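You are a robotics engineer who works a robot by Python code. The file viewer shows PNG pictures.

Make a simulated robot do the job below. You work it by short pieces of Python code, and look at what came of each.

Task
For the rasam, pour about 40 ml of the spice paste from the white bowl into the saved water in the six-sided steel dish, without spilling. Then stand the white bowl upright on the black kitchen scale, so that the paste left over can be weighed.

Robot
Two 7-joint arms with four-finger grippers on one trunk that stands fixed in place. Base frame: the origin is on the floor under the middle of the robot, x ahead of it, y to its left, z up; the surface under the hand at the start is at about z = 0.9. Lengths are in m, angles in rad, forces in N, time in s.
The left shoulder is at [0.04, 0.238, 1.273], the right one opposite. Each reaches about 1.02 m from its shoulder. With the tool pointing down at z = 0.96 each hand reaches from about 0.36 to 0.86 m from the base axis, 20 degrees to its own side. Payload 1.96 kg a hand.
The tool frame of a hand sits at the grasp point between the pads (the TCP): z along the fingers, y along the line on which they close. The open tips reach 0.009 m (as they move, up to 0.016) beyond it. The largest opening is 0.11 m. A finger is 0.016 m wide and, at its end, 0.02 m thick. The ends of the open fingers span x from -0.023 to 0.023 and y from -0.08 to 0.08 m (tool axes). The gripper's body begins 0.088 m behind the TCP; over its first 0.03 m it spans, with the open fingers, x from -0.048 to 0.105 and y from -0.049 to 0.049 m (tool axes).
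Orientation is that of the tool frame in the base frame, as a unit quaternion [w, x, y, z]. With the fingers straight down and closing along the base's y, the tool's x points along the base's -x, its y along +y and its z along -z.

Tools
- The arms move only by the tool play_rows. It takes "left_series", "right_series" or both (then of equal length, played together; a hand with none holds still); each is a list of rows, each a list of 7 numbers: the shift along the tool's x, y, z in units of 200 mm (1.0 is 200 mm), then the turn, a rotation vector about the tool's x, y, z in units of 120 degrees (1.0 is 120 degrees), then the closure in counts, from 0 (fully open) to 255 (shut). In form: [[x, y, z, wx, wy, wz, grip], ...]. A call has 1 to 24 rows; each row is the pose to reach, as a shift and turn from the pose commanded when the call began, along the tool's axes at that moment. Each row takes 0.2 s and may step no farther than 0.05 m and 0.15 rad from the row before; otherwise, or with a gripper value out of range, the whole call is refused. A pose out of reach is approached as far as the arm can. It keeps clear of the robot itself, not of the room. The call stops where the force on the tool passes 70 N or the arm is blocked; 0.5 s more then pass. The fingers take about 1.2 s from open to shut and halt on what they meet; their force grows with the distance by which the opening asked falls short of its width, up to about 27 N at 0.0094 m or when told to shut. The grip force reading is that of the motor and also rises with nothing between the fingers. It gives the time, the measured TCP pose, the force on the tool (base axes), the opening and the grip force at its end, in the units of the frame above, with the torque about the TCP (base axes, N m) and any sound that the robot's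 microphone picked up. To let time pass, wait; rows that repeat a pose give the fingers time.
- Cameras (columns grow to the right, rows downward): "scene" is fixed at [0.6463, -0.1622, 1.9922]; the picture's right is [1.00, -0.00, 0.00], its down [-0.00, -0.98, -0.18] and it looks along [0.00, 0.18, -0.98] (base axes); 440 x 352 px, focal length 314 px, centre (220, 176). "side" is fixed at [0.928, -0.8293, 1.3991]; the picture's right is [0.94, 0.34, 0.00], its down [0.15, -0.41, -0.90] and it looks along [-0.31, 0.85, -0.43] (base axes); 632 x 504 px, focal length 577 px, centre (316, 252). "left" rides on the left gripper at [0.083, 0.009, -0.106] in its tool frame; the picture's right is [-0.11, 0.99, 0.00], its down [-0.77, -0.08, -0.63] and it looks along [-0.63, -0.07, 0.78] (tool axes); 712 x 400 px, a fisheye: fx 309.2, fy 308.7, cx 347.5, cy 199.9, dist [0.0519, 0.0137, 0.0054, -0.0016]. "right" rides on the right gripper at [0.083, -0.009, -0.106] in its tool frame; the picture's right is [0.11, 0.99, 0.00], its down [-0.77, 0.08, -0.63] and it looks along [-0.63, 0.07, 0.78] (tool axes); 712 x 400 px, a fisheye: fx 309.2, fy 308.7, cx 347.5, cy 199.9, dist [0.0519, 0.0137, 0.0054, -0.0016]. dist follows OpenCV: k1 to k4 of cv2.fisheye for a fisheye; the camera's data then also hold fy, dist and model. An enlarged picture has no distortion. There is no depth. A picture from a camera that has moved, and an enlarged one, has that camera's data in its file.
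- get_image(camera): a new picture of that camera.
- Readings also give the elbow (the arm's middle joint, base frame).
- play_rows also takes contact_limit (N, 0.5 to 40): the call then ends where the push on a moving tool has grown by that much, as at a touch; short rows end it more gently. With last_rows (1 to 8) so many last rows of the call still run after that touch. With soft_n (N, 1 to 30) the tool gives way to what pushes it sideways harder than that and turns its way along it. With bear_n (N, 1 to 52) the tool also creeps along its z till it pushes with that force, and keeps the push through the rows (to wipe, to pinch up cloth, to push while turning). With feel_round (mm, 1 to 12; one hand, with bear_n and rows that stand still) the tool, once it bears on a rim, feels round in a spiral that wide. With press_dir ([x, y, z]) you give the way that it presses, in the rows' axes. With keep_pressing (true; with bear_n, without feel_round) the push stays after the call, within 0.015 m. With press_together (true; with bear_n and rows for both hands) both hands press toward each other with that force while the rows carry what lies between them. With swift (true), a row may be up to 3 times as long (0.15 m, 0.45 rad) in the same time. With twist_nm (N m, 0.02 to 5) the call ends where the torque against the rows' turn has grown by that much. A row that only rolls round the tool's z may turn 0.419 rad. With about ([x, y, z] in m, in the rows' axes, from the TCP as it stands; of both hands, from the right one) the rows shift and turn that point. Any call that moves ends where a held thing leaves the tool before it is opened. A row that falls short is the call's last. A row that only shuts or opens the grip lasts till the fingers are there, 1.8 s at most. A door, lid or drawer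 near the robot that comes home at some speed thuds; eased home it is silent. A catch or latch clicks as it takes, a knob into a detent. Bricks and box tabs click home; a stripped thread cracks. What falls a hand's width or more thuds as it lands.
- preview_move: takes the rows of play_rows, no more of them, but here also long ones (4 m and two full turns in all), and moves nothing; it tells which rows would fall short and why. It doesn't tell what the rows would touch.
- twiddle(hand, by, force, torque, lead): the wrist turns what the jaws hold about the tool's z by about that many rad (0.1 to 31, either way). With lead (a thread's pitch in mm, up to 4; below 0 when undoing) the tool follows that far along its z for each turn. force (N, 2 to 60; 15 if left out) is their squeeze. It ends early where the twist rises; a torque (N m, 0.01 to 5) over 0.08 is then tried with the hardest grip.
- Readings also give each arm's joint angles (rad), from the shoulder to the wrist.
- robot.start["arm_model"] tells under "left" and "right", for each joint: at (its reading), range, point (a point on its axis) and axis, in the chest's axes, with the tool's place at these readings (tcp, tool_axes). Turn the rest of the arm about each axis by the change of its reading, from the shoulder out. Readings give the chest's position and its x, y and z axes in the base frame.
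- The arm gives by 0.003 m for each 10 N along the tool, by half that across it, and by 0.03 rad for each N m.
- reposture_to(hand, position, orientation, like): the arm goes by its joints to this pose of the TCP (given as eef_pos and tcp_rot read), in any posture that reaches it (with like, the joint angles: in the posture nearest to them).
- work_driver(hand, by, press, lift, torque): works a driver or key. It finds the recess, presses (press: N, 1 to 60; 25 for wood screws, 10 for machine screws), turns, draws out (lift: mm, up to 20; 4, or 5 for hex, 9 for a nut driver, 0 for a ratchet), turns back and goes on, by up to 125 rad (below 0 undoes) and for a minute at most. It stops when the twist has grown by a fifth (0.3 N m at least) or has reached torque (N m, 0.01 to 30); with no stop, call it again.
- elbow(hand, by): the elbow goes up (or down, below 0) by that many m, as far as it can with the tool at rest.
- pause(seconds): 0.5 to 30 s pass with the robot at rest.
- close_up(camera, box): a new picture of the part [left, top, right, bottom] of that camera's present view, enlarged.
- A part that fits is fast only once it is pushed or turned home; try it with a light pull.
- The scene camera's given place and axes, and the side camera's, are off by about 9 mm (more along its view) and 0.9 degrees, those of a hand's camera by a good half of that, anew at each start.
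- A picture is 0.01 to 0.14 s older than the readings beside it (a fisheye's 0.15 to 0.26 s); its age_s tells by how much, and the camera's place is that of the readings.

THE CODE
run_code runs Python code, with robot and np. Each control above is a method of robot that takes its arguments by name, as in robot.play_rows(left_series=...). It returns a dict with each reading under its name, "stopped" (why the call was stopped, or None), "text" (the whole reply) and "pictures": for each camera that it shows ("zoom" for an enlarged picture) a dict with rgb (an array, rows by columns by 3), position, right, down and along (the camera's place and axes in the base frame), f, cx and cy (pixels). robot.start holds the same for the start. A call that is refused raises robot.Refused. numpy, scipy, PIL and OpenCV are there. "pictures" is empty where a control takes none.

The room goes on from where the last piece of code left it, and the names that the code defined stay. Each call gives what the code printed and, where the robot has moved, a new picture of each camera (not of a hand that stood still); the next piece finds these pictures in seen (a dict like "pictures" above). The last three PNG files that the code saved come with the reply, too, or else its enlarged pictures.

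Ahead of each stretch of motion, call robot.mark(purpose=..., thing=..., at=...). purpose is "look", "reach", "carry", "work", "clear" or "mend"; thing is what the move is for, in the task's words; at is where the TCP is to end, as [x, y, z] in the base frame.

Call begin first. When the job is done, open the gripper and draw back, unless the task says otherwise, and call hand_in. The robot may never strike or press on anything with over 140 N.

Request:
begin()

```text
The code runs in /workdir/runs/start0.
time: 0.0
left_eef_pos: [0.3571, 0.0749, 1.2859]
left_tcp_rot: [-0.001, 0.059, 0.998, -0.001]
left_ft_force: [-0.1, -0.6, 0.4]
left_wrist_torque: [0.0, -0.01, -0.03]
left_grip_width: 0.1101
left_finger_force: 0.0
left_joint angles: [1.927, 0.45, -1.218, 2.182, -1.792, 2.215, -2.197]
left_elbow: [0.4205, 0.402, 1.4259]
right_eef_pos: [0.4508, -0.2757, 1.2329]
right_tcp_rot: [0.0, 0.061, 0.998, 0.001]
right_ft_force: [-0.3, -0.8, -0.3]
right_wrist_torque: [-0.01, 0.03, 0.01]
right_grip_width: 0.1099
right_finger_force: 0.0
right_joint angles: [1.939, 0.948, -1.491, 2.112, -1.974, 2.222, -2.595]
right_elbow: [0.3063, -0.5761, 1.3768]
chest position: [0.0002, -0.0007, 1.2733]
chest axes: [[1.0, 0.0, 0.0], [0.0, 1.0, 0.0], [0.0, 0.0, 1.0]]
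at 0 s; pictures: scene, right, left, side
```

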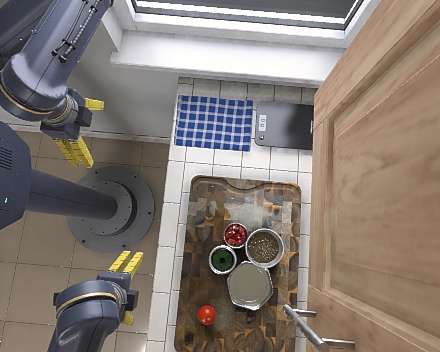

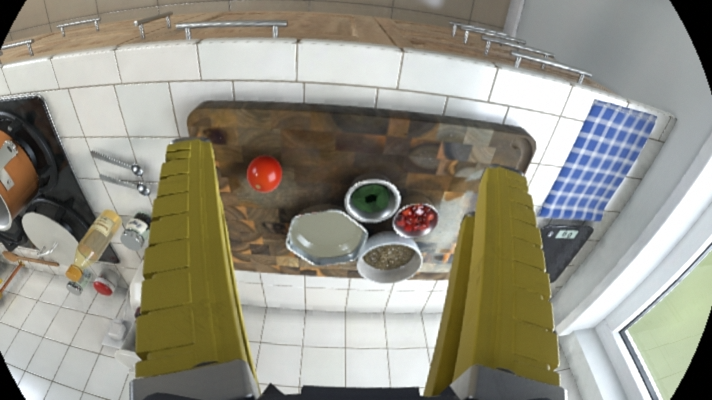

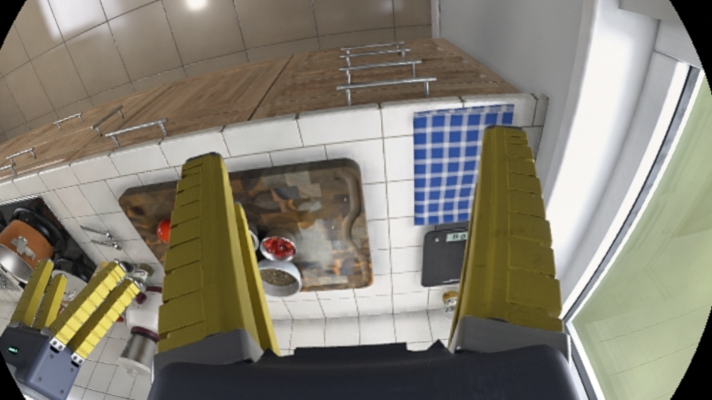

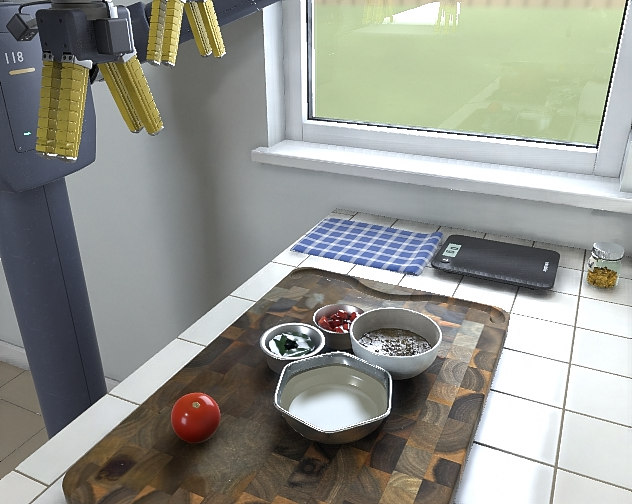

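```python
from PIL import Image
import json
print(robot.start.keys())
print(robot.start["arm_model"])
for k,p in robot.start["pictures"].items():
    print(k,{a:b for a,b in p.items() if a!='rgb'})
z1=robot.close_up(camera="side",box=[250,290,460,458])['pictures']['zoom']
z2=robot.close_up(camera="scene",box=[195,210,305,320])['pictures']['zoom']
z3=robot.close_up(camera="right",box=[275,170,450,295])['pictures']['zoom']
for i,z in enumerate([z1,z2,z3]):
    print(z['rgb'].shape,{a:b for a,b in z.items() if a!='rgb'})
    Image.fromarray(z['rgb']).save(f'z{i+1}.png')
```

```text
dict_keys(['stopped', 'text', 'time', 'left_eef_pos', 'left_tcp_rot', 'left_ft_force', 'left_wrist_torque', 'left_grip_width', 'left_finger_force', 'left_joint angles', 'left_elbow', 'right_eef_pos', 'right_tcp_rot', 'right_ft_force', 'right_wrist_torque', 'right_grip_width', 'right_finger_force', 'right_joint angles', 'right_elbow', 'chest position', 'chest axes', 'pictures', 'arm_model'])
{'left': {'at': [1.92597, 0.45047, -1.21789, 2.18096, -1.79176, 2.21552, -2.19685], 'range': [[-1.15192, 2.96706], [-0.40143, 2.56563], [-2.56563, 2.56563], [0.03491, 2.51327], [-2.86234, 2.86234], [-2.86234, 2.86234], [-3.00197, 3.00197]], 'point': [[0.04, 0.1611, 0.0], [0.04, 0.2383, 0.0], [0.1521, 0.2961, 0.0416], [0.4222, 0.403, 0.154], [0.4206, 0.2953, 0.1936], [0.3579, 0.0753, 0.2409], [0.3578, 0.0752, 0.1859]], 'axis': [[0.0, -1.0, 0.0], [-0.3478, 0.0, 0.9376], [-0.844, -0.4354, -0.3131], [0.4675, -0.3112, -0.8274], [0.2683, 0.9418, -0.2026], [0.7571, 0.4226, 0.4982], [0.0015, 0.0019, 1.0]], 'slides': [False, False, False, False, False, False, False], 'tcp': [0.3576, 0.0749, 0.0131], 'tool_axes': [[-0.9931, 0.1171, 0.0013], [0.1171, 0.9931, -0.0021], [-0.0015, -0.0019, -1.0]]}, 'right': {'at': [1.93924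, 0.94736, -1.48964, 2.11237, -1.97309, 2.22215, -2.59513], 'range': [[-1.15192, 2.96706], [-0.40143, 2.56563], [-2.56563, 2.56563], [0.03491, 2.51327], [-2.86234, 2.86234], [-2.86234, 2.86234], [-3.00197, 3.00197]], 'point': [[0.04, -0.1611, 0.0], [0.04, -0.2383, 0.0], [0.1123, -0.3461, 0.0279], [0.305, -0.5783, 0.1052], [0.3703, -0.4906, 0.1401], [0.45, -0.2764, 0.1882], [0.45, -0.2763, 0.1332]], 'axis': [[0.0, -1.0, 0.0], [0.3602, 0.0, -0.9329], [0.5446, -0.8119, 0.2103], [-0.4204, -0.0473, 0.9061], [0.3411, 0.9171, 0.2061], [-0.3568, 0.7901, -0.4984], [-0.0005, 0.002, -1.0]], 'slides': [False, False, False, False, False, False, False], 'tcp': [0.4499, -0.276, -0.0396], 'tool_axes': [[-0.9926, 0.1218, 0.0007], [0.1217, 0.9926, 0.0019], [-0.0005, 0.002, -1.0]]}}
scene {'position': array([ 0.6463, -0.1622,  1.9922]), 'right': array([ 1.e+00, -8.e-04,  0.e+00]), 'down': array([-8.000e-04, -9.830e-01, -1.837e-01]), 'along': array([ 1.000e-04,  1.837e-01, -9.830e-01]), 'f': 313.7, 'cx': 220.0, 'cy': 176.0, 'age_s': 0.044}
right {'position': array([ 0.3679, -0.2755,  1.3393]), 'right': array([1.510e-02, 9.999e-01, 9.000e-04]), 'down': array([ 0.7768, -0.0123,  0.6295]), 'along': array([ 0.6295, -0.0088, -0.777 ]), 'f': 309.2, 'cx': 347.5, 'cy': 199.9, 'fy': 308.7, 'dist': array([ 0.0519,  0.0137,  0.0054, -0.0016]), 'model': 'fisheye', 'age_s': 0.214}
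left {'position': array([0.276 , 0.095 , 1.3941]), 'right': array([ 2.228e-01,  9.749e-01, -4.000e-04]), 'down': array([ 0.7584, -0.1731,  0.6285]), 'along': array([ 0.6126, -0.1404, -0.7778]), 'f': 309.2, 'cx': 347.5, 'cy': 199.9, 'fy': 308.7, 'dist': array([ 0.0519,  0.0137,  0.0054, -0.0016]), 'model': 'fisheye', 'age_s': 0.17}
side {'position': array([ 0.928 , -0.8293,  1.3991]), 'right': array([0.9408, 0.3388, 0.    ]), 'down': array([ 0.1467, -0.4074, -0.9014]), 'along': array([-0.3054,  0.8481, -0.433 ]), 'f': 577.1, 'cx': 316.0, 'cy': 252.0, 'age_s': 0.073}
(504, 632, 3) {'position': array([ 0.928 , -0.8293,  1.3991]), 'right': array([0.9408, 0.3388, 0.    ]), 'down': array([ 0.1467, -0.4074, -0.9014]), 'along': array([-0.3054,  0.8481, -0.433 ]), 'f': 1731.4, 'cx': 199.0, 'cy': -114.0, 'age_s': 0.073}
(352, 440, 3) {'position': array([ 0.6463, -0.1622,  1.9922]), 'right': array([ 1.e+00, -8.e-04,  0.e+00]), 'down': array([-8.000e-04, -9.830e-01, -1.837e-01]), 'along': array([ 1.000e-04,  1.837e-01, -9.830e-01]), 'f': 1003.9, 'cx': 124.0, 'cy': -108.8, 'age_s': 0.044}
(712, 712, 3) {'position': array([ 0.3679, -0.2755,  1.3393]), 'right': array([1.510e-02, 9.999e-01, 9.000e-04]), 'down': array([ 0.7768, -0.0123,  0.6295]), 'along': array([ 0.6295, -0.0088, -0.777 ]), 'f': 1193.7, 'cx': 292.2, 'cy': 220.7, 'age_s': 0.214}
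at 0 s; pictures: z1.png, z2.png, z3.png
```

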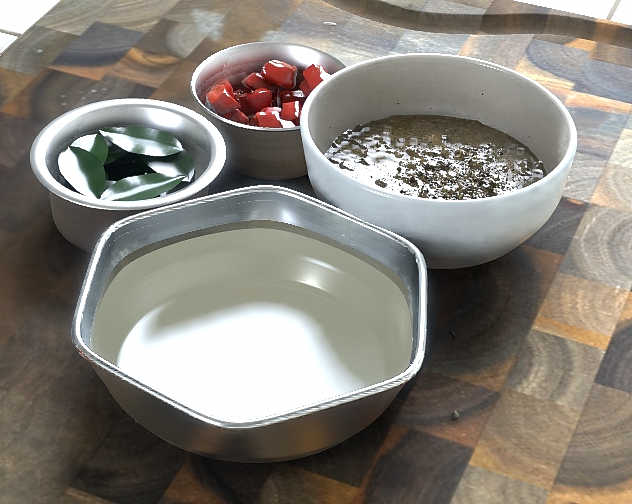

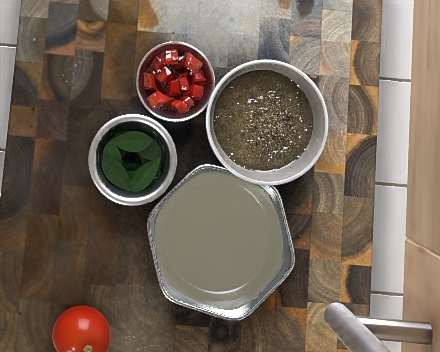

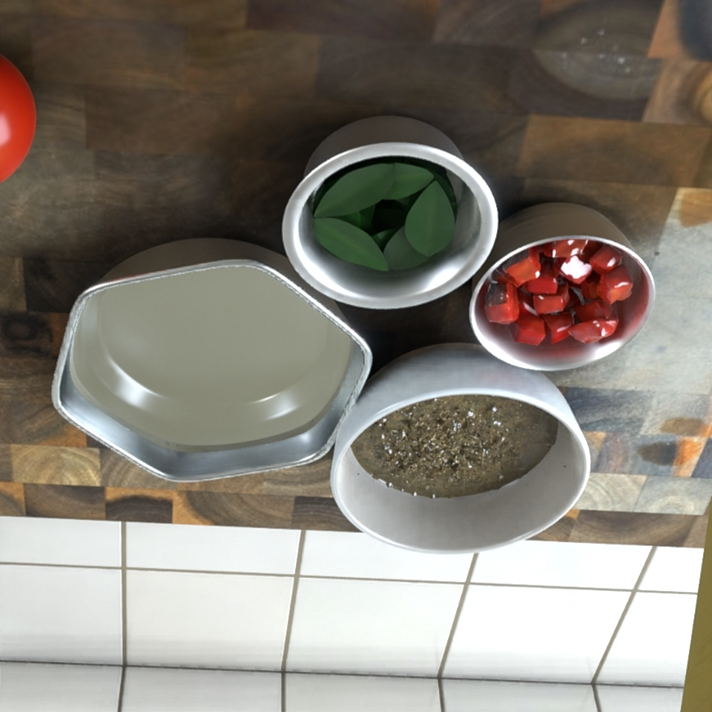

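```python
def zoom(cam,box,name=None,scale=1):
    z=robot.close_up(camera=cam,box=box)['pictures']['zoom']
    if name:
        im=Image.fromarray(z['rgb'])
        if scale!=1: im=im.resize((int(im.width*scale),int(im.height*scale)),Image.LANCZOS)
        im.save(name)
    return z
zs=zoom("side",[342,298,448,383],'a.png',2)
zc=zoom("scene",[229,217,302,276],'b.png',2)
zr=zoom("right",[335,220,445,295],'c.png',1.5)
for z in (zs,zc,zr): print(z['rgb'].shape,{a:b for a,b in z.items() if a!='rgb'})
```

```text
(504, 632, 3) {'position': array([ 0.928 , -0.8293,  1.3991]), 'right': array([0.9408, 0.3388, 0.    ]), 'down': array([ 0.1467, -0.4074, -0.9014]), 'along': array([-0.3054,  0.8481, -0.433 ]), 'f': 3422.1, 'cx': -152.4, 'cy': -272.8, 'age_s': 0.073}
(352, 440, 3) {'position': array([ 0.6463, -0.1622,  1.9922]), 'right': array([ 1.e+00, -8.e-04,  0.e+00]), 'down': array([-8.000e-04, -9.830e-01, -1.837e-01]), 'along': array([ 1.000e-04,  1.837e-01, -9.830e-01]), 'f': 1871.6, 'cx': -51.5, 'cy': -244.6, 'age_s': 0.044}
(712, 712, 3) {'position': array([ 0.3679, -0.2755,  1.3393]), 'right': array([1.510e-02, 9.999e-01, 9.000e-04]), 'down': array([ 0.7768, -0.0123,  0.6295]), 'along': array([ 0.6295, -0.0088, -0.777 ]), 'f': 1899.5, 'cx': 78.8, 'cy': -15.4, 'age_s': 0.214}
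at 0 s; pictures: a.png, b.png, c.png
```

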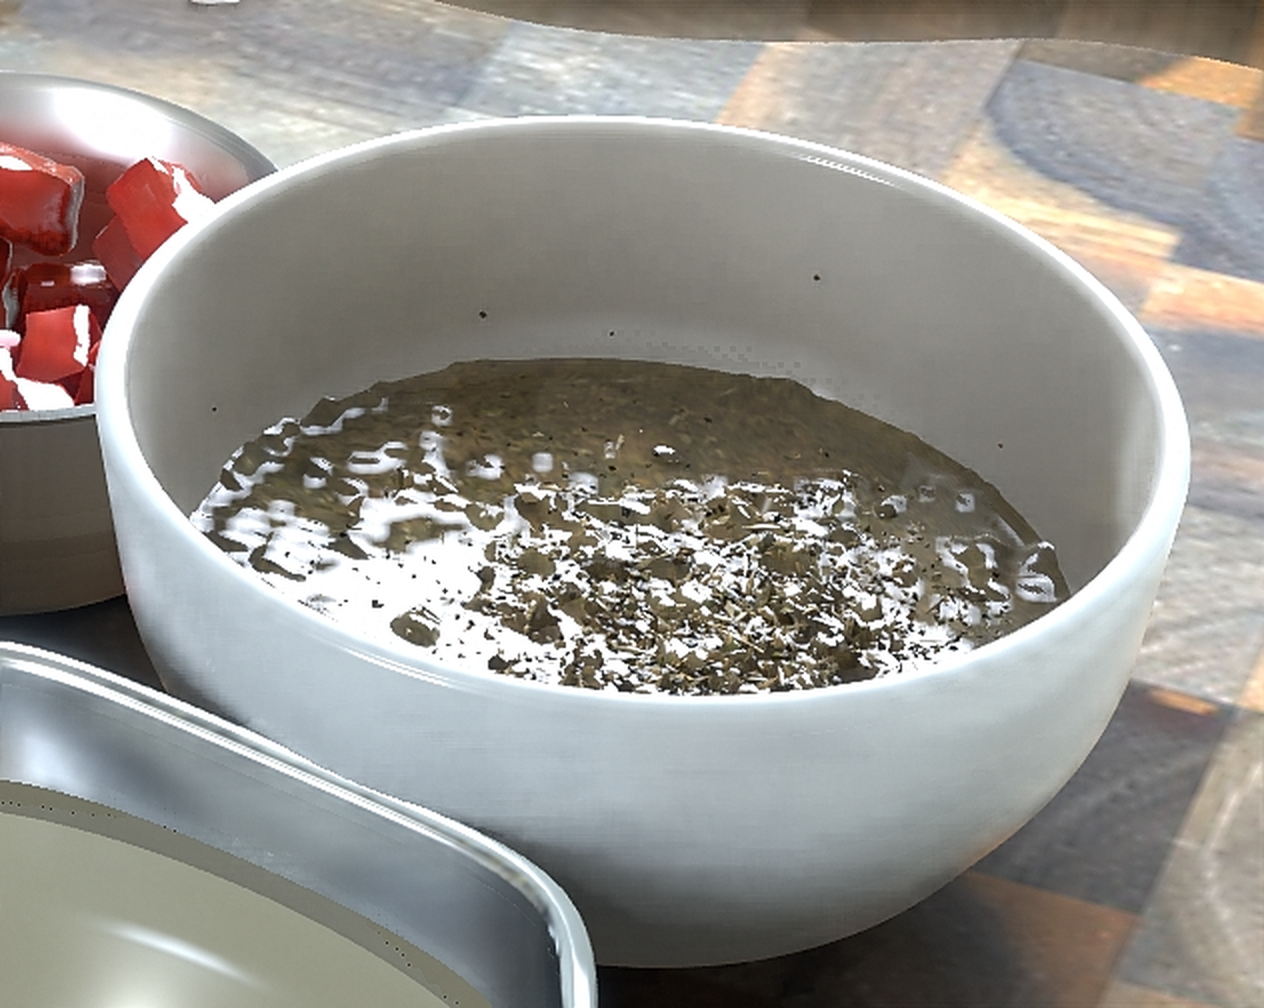

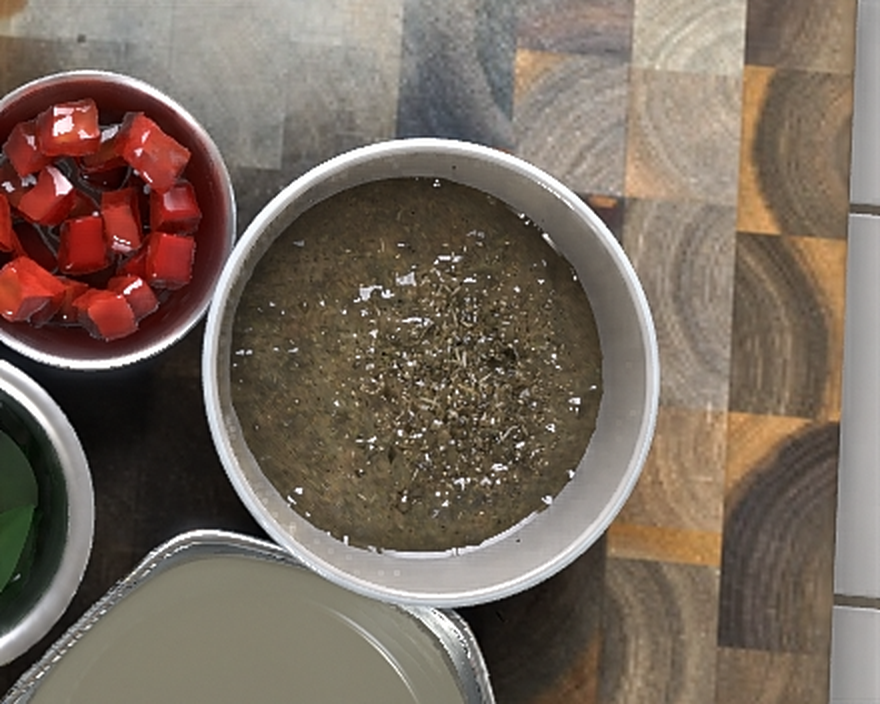

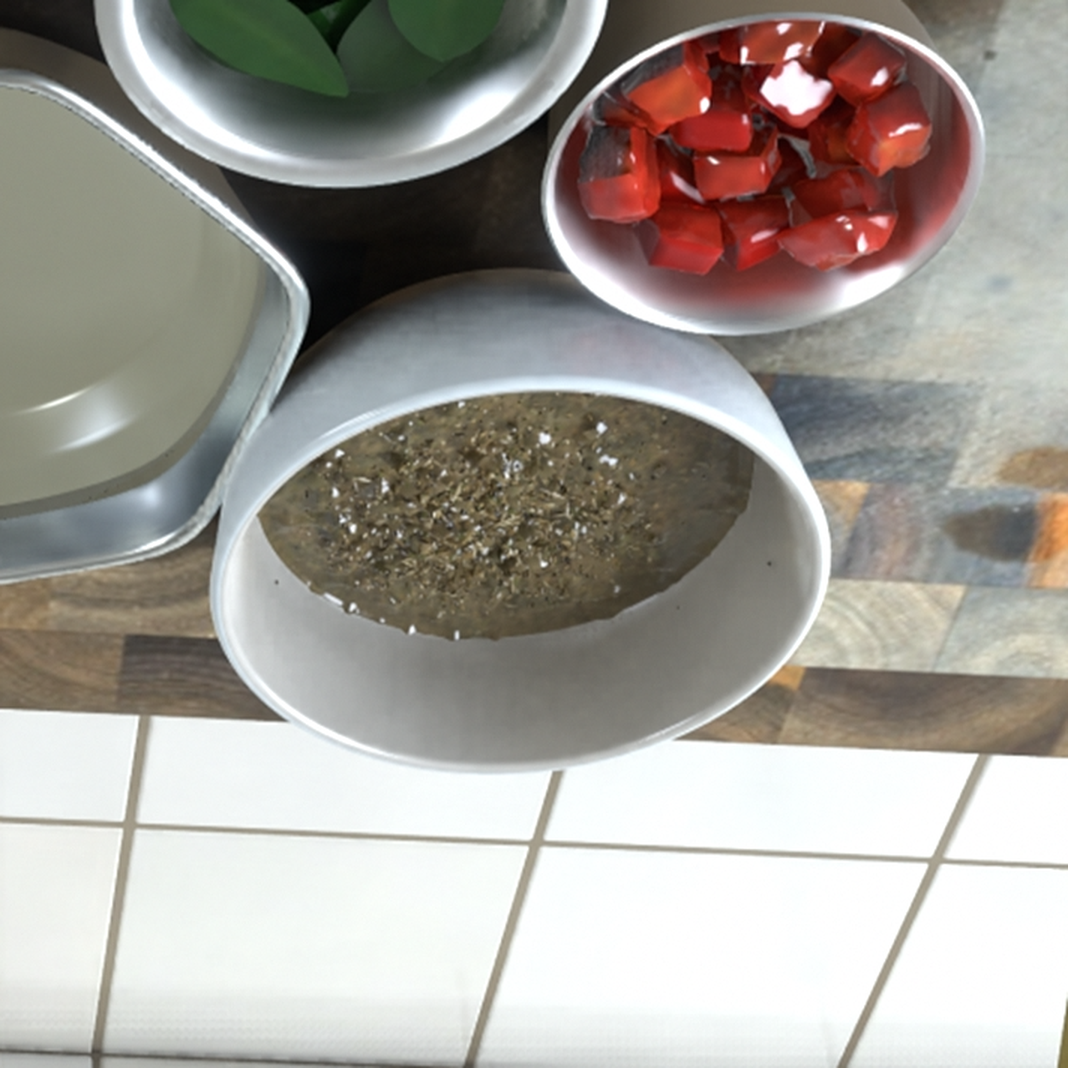

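```python
zs2=zoom("side",[415,200,632,330],'a.png',2)
zc2=zoom("scene",[230,80,340,168],'b.png',2)
zl=zoom("left",[230,150,480,320],'c.png',1.5)
for z in (zs2,zc2,zl): print(z['rgb'].shape,{a:b for a,b in z.items() if a!='rgb'})
```

```text
(504, 632, 3) {'position': array([ 0.928 , -0.8293,  1.3991]), 'right': array([0.9408, 0.3388, 0.    ]), 'down': array([ 0.1467, -0.4074, -0.9014]), 'along': array([-0.3054,  0.8481, -0.433 ]), 'f': 1680.9, 'cx': -288.3, 'cy': 214.1, 'age_s': 0.073}
(352, 440, 3) {'position': array([ 0.6463, -0.1622,  1.9922]), 'right': array([ 1.e+00, -8.e-04,  0.e+00]), 'down': array([-8.000e-04, -9.830e-01, -1.837e-01]), 'along': array([ 1.000e-04,  1.837e-01, -9.830e-01]), 'f': 1254.9, 'cx': -40.0, 'cy': 384.0, 'age_s': 0.044}
(712, 712, 3) {'position': array([0.276 , 0.095 , 1.3941]), 'right': array([ 2.228e-01,  9.749e-01, -4.000e-04]), 'down': array([ 0.7584, -0.1731,  0.6285]), 'along': array([ 0.6126, -0.1404, -0.7778]), 'f': 802.9, 'cx': 332.4, 'cy': 252.4, 'age_s': 0.17}
at 0 s; pictures: a.png, b.png, c.png
```

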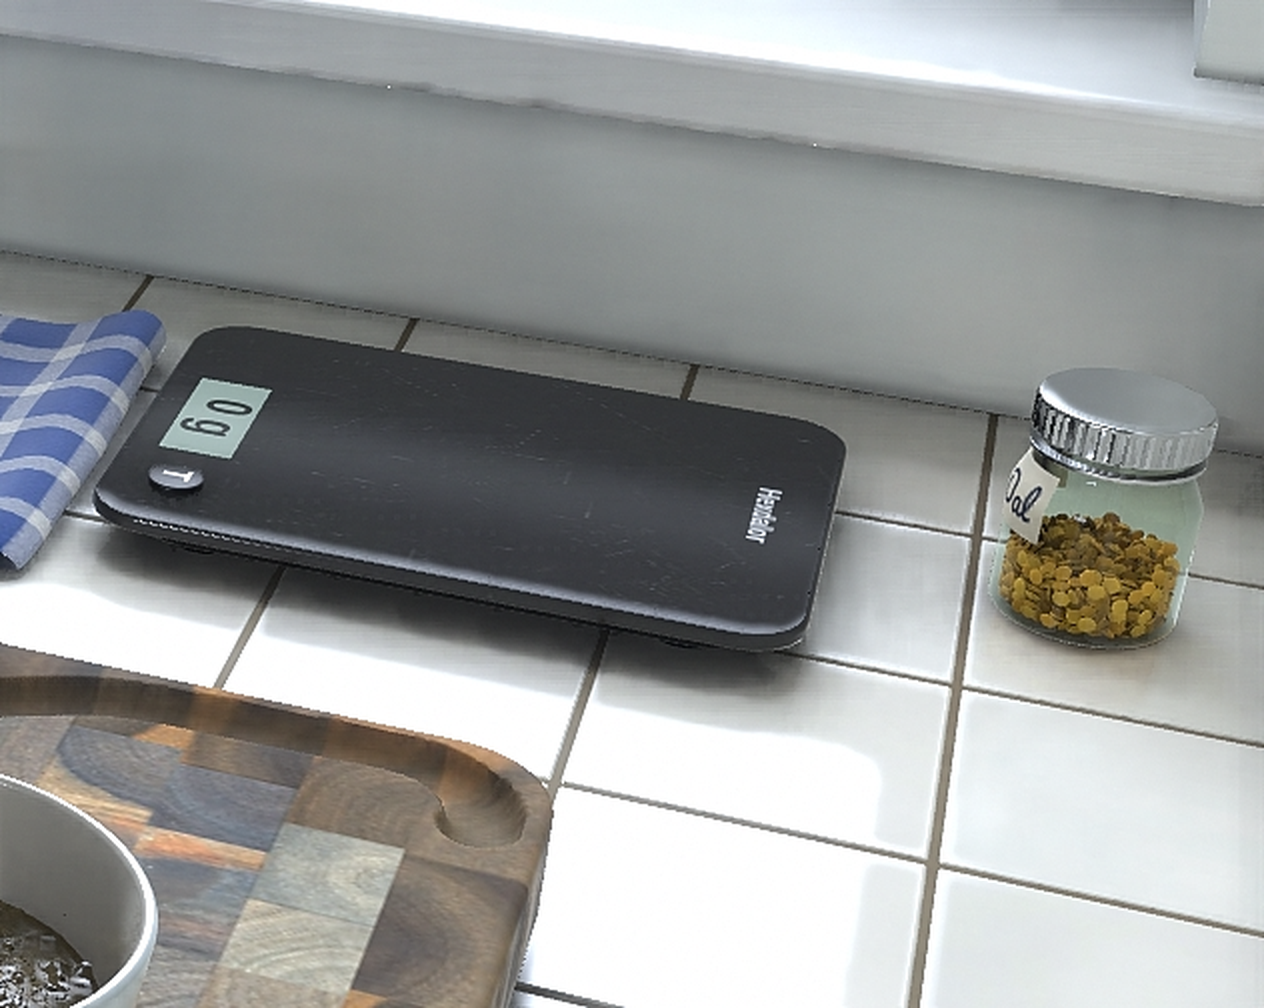

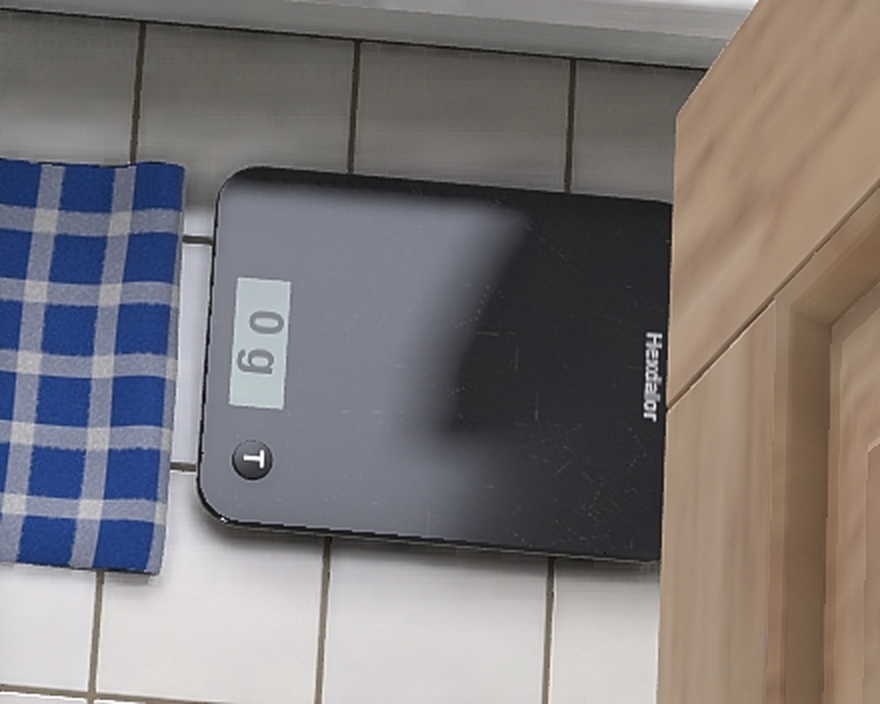

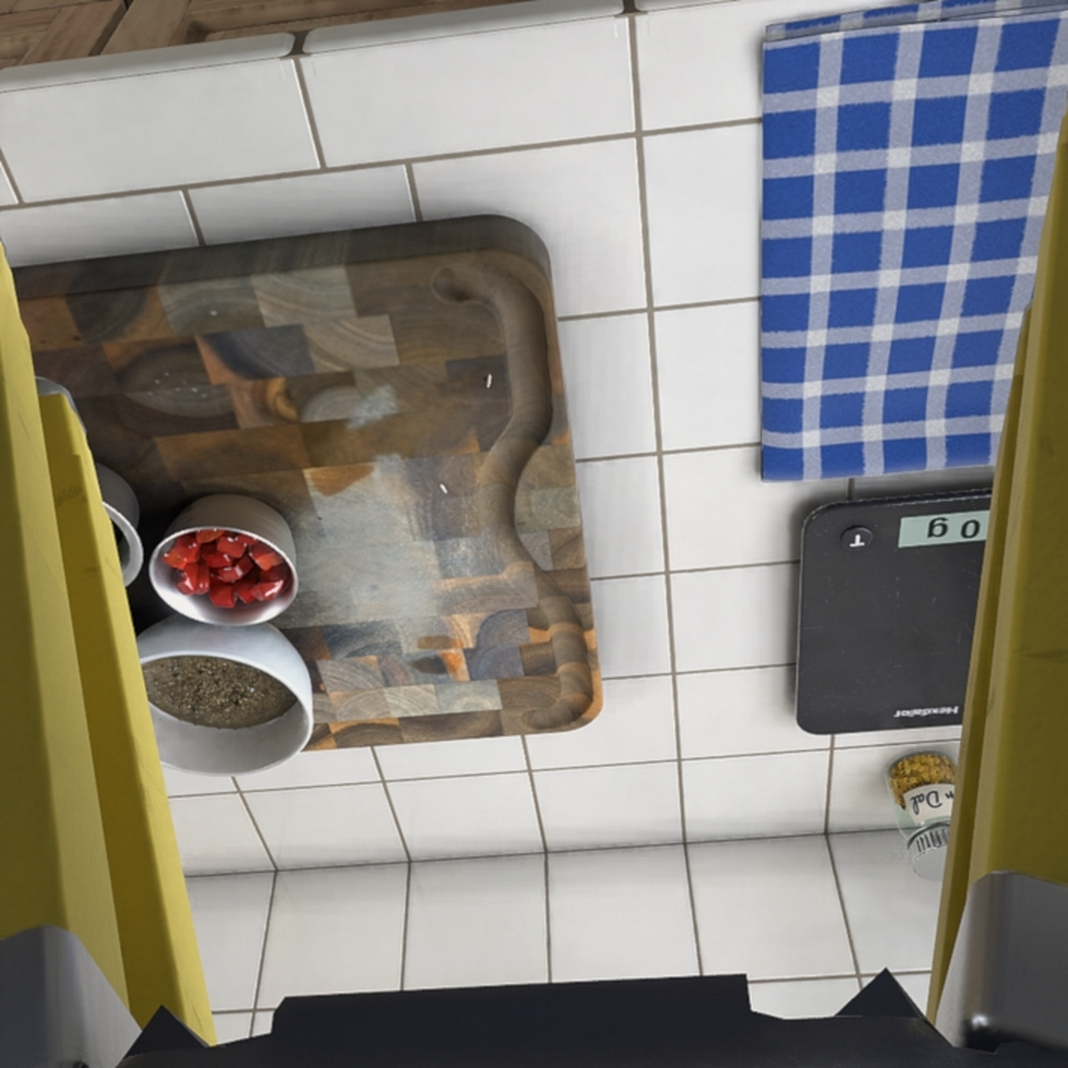

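```python
import cv2
from scipy.spatial.transform import Rotation as Rot
from scipy.optimize import least_squares
def camR(c): return np.array([c['right'],c['down'],c['along']]).T
def ray(c,u,v):
    d=camR(c)@np.array([(u-c['cx'])/c['f'],(v-c['cy'])/c['f'],1]); return np.array(c['position']),d/np.linalg.norm(d)
def proj(c,P):
    P=np.atleast_2d(P); q=(P-c['position'])@camR(c)
    if c.get('model')=='fisheye':
        r=np.hypot(q[:,0],q[:,1]); th=np.arctan2(r,q[:,2]); k=c['dist']
        td=th*(1+k[0]*th**2+k[1]*th**4+k[2]*th**6+k[3]*th**8)
        return np.c_[c['cx']+c['f']*td*q[:,0]/r,c['cy']+c['fy']*td*q[:,1]/r]
    return np.c_[c['cx']+c['f']*q[:,0]/q[:,2],c['cy']+c['f']*q[:,1]/q[:,2]]
def tri(obs):
    A=np.zeros((3,3));b=np.zeros(3)
    for c,u,v in obs:
        o,d=ray(c,u,v);M=np.eye(3)-np.outer(d,d);A+=M;b+=M@o
    P=np.linalg.solve(A,b)
    e=[np.linalg.norm(np.cross(P-ray(c,u,v)[0],ray(c,u,v)[1])) for c,u,v in obs]
    return P.round(4),np.round(e,4)
def onz(c,u,v,z):
    o,d=ray(c,u,v); return o+d*(z-o[2])/d[2]
print('T',tri([(zs2,177/2,475/2),(zc2,253/2,459/2),(zl,857/1.5,539/1.5)]))
print('disp',tri([(zs2,160/2,447/2),(zc2,229/2,405/2),(zl,901/1.5,517/1.5)]))
print('disp',tri([(zs2,233/2,459/2),(zc2,284/2,409/2),(zl,898/1.5,548/1.5)]))
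print('bowl',tri([(zs,643/2,412/2),(zc,431/2,372/2),(zr,521/1.5,574/1.5)]))
# board pictures for matching
zsb=zoom("side",[150,250,520,504]); zcb=zoom("scene",[170,165,320,345]); zrb=zoom("right",[230,90,480,300]); zlb=zoom("left",[230,140,420,320])
def ortho(c,z,x0=0.5,x1=1.0,y0=-0.45,y1=0.1,res=0.0007):
    xs=np.arange(x0,x1,res);ys=np.arange(y1,y0,-res)
    X,Y=np.meshgrid(xs,ys);P=np.c_[X.ravel(),Y.ravel(),np.full(X.size,z)]
    uv=proj(c,P).astype(np.float32)-0.5
    return cv2.remap(c['rgb'],uv[:,0].reshape(X.shape),uv[:,1].reshape(X.shape),cv2.INTER_CUBIC)
o=[ortho(c,0.93) for c in (zsb,zcb,zrb,zlb)]
Image.fromarray(np.vstack([np.hstack(o[:2]),np.hstack(o[2:])])).save('a.png')
```

```text
T (array([0.813 , 0.1828, 0.9092]), array([0.0131, 0.0167, 0.0052]))
disp (array([0.8035, 0.2089, 0.9061]), array([0.0134, 0.0171, 0.0053]))
disp (array([0.8282, 0.2065, 0.9069]), array([0.0132, 0.0169, 0.0054]))
bowl (array([ 0.8011, -0.2036,  0.9822]), array([0.0114, 0.0142, 0.0043]))
at 0 s; pictures: a.png
```

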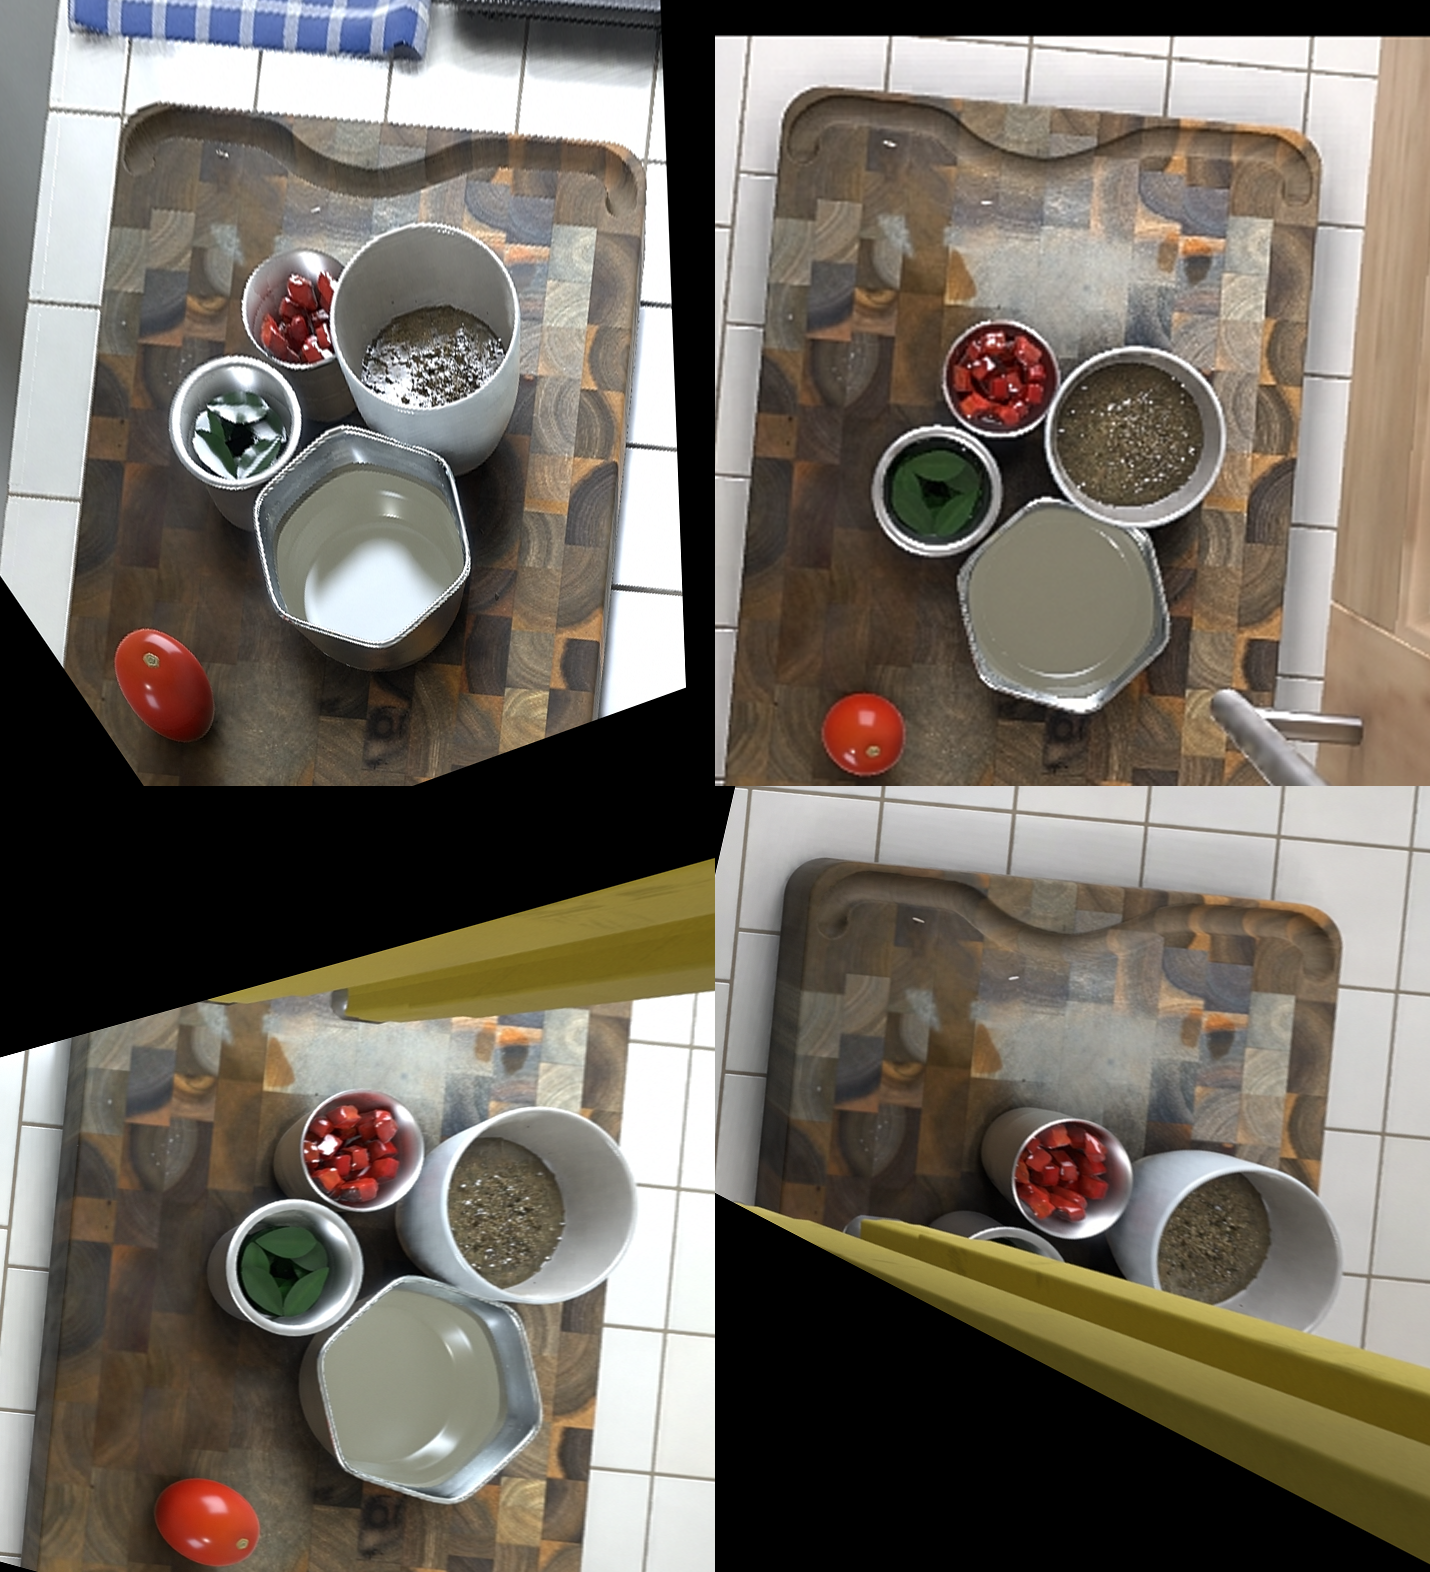

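```python
S0=robot.start['pictures']
def tiles(cam,l,t,r,b,w,h):
    out=[]
    for y in np.arange(t,b,h*0.9):
        for x in np.arange(l,r,w*0.9):
            W,H=S0[cam]['rgb'].shape[1],S0[cam]['rgb'].shape[0]
            x2=min(x,W-w);y2=min(y,H-h)
            out.append(zoom(cam,[int(x2),int(y2),int(x2+w),int(y2+h)]))
    return out
TL={'side':tiles('side',100,200,632,504,210,168),'scene':tiles('scene',165,70,320,352,110,88),
    'right':tiles('right',200,60,620,320,130,130),'left':tiles('left',230,100,490,330,120,120)}
print({k:len(v) for k,v in TL.items()})
def corr(c,p):
    c=dict(c); R=Rot.from_rotvec(p[3:6]).as_matrix()
    c['position']=np.array(c['position'])+p[:3]
    for k in('right','down','along'): c[k]=R@np.array(c[k])
    return c
def mosaic(cs,z,x0=0.5,x1=1.1,y0=-0.55,y1=0.4,res=0.0007):
    xs=np.arange(x0,x1,res);ys=np.arange(y1,y0,-res)
    X,Y=np.meshgrid(xs,ys);P=np.c_[X.ravel(),Y.ravel(),np.full(X.size,z)]
    out=np.zeros(X.shape+(3,),np.uint8);best=np.full(X.shape,2.0)
    for c in cs:
        uv=proj(c,P).astype(np.float32)-0.5
        u=uv[:,0].reshape(X.shape);v=uv[:,1].reshape(X.shape)
        H,W=c['rgb'].shape[:2]
        m=np.minimum(np.minimum(u,W-1-u),np.minimum(v,H-1-v))
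        im=cv2.remap(c['rgb'],u,v,cv2.INTER_CUBIC)
        s=m>best;out[s]=im[s];best[s]=m[s]
    return out
M={k:mosaic(v,0.93) for k,v in TL.items()}
Image.fromarray(np.hstack([M['side'],M['scene']])).save('a.png')
Image.fromarray(np.hstack([M['right'],M['left']])).save('b.png')
zf1=zoom('scene',[40,80,150,180]);zf2=zoom('scene',[60,235,170,335]);zf3=zoom('side',[20,0,240,176])
a=np.vstack([zf1['rgb'],zf2['rgb']]); b=np.zeros((704,632,3),np.uint8); b[:504]=zf3['rgb']
Image.fromarray(np.hstack([a,b])).resize((1608,1056)).save('c.png')
```

```text
{'side': 9, 'scene': 8, 'right': 12, 'left': 9}
at 0 s; pictures: a.png, b.png, c.png
```

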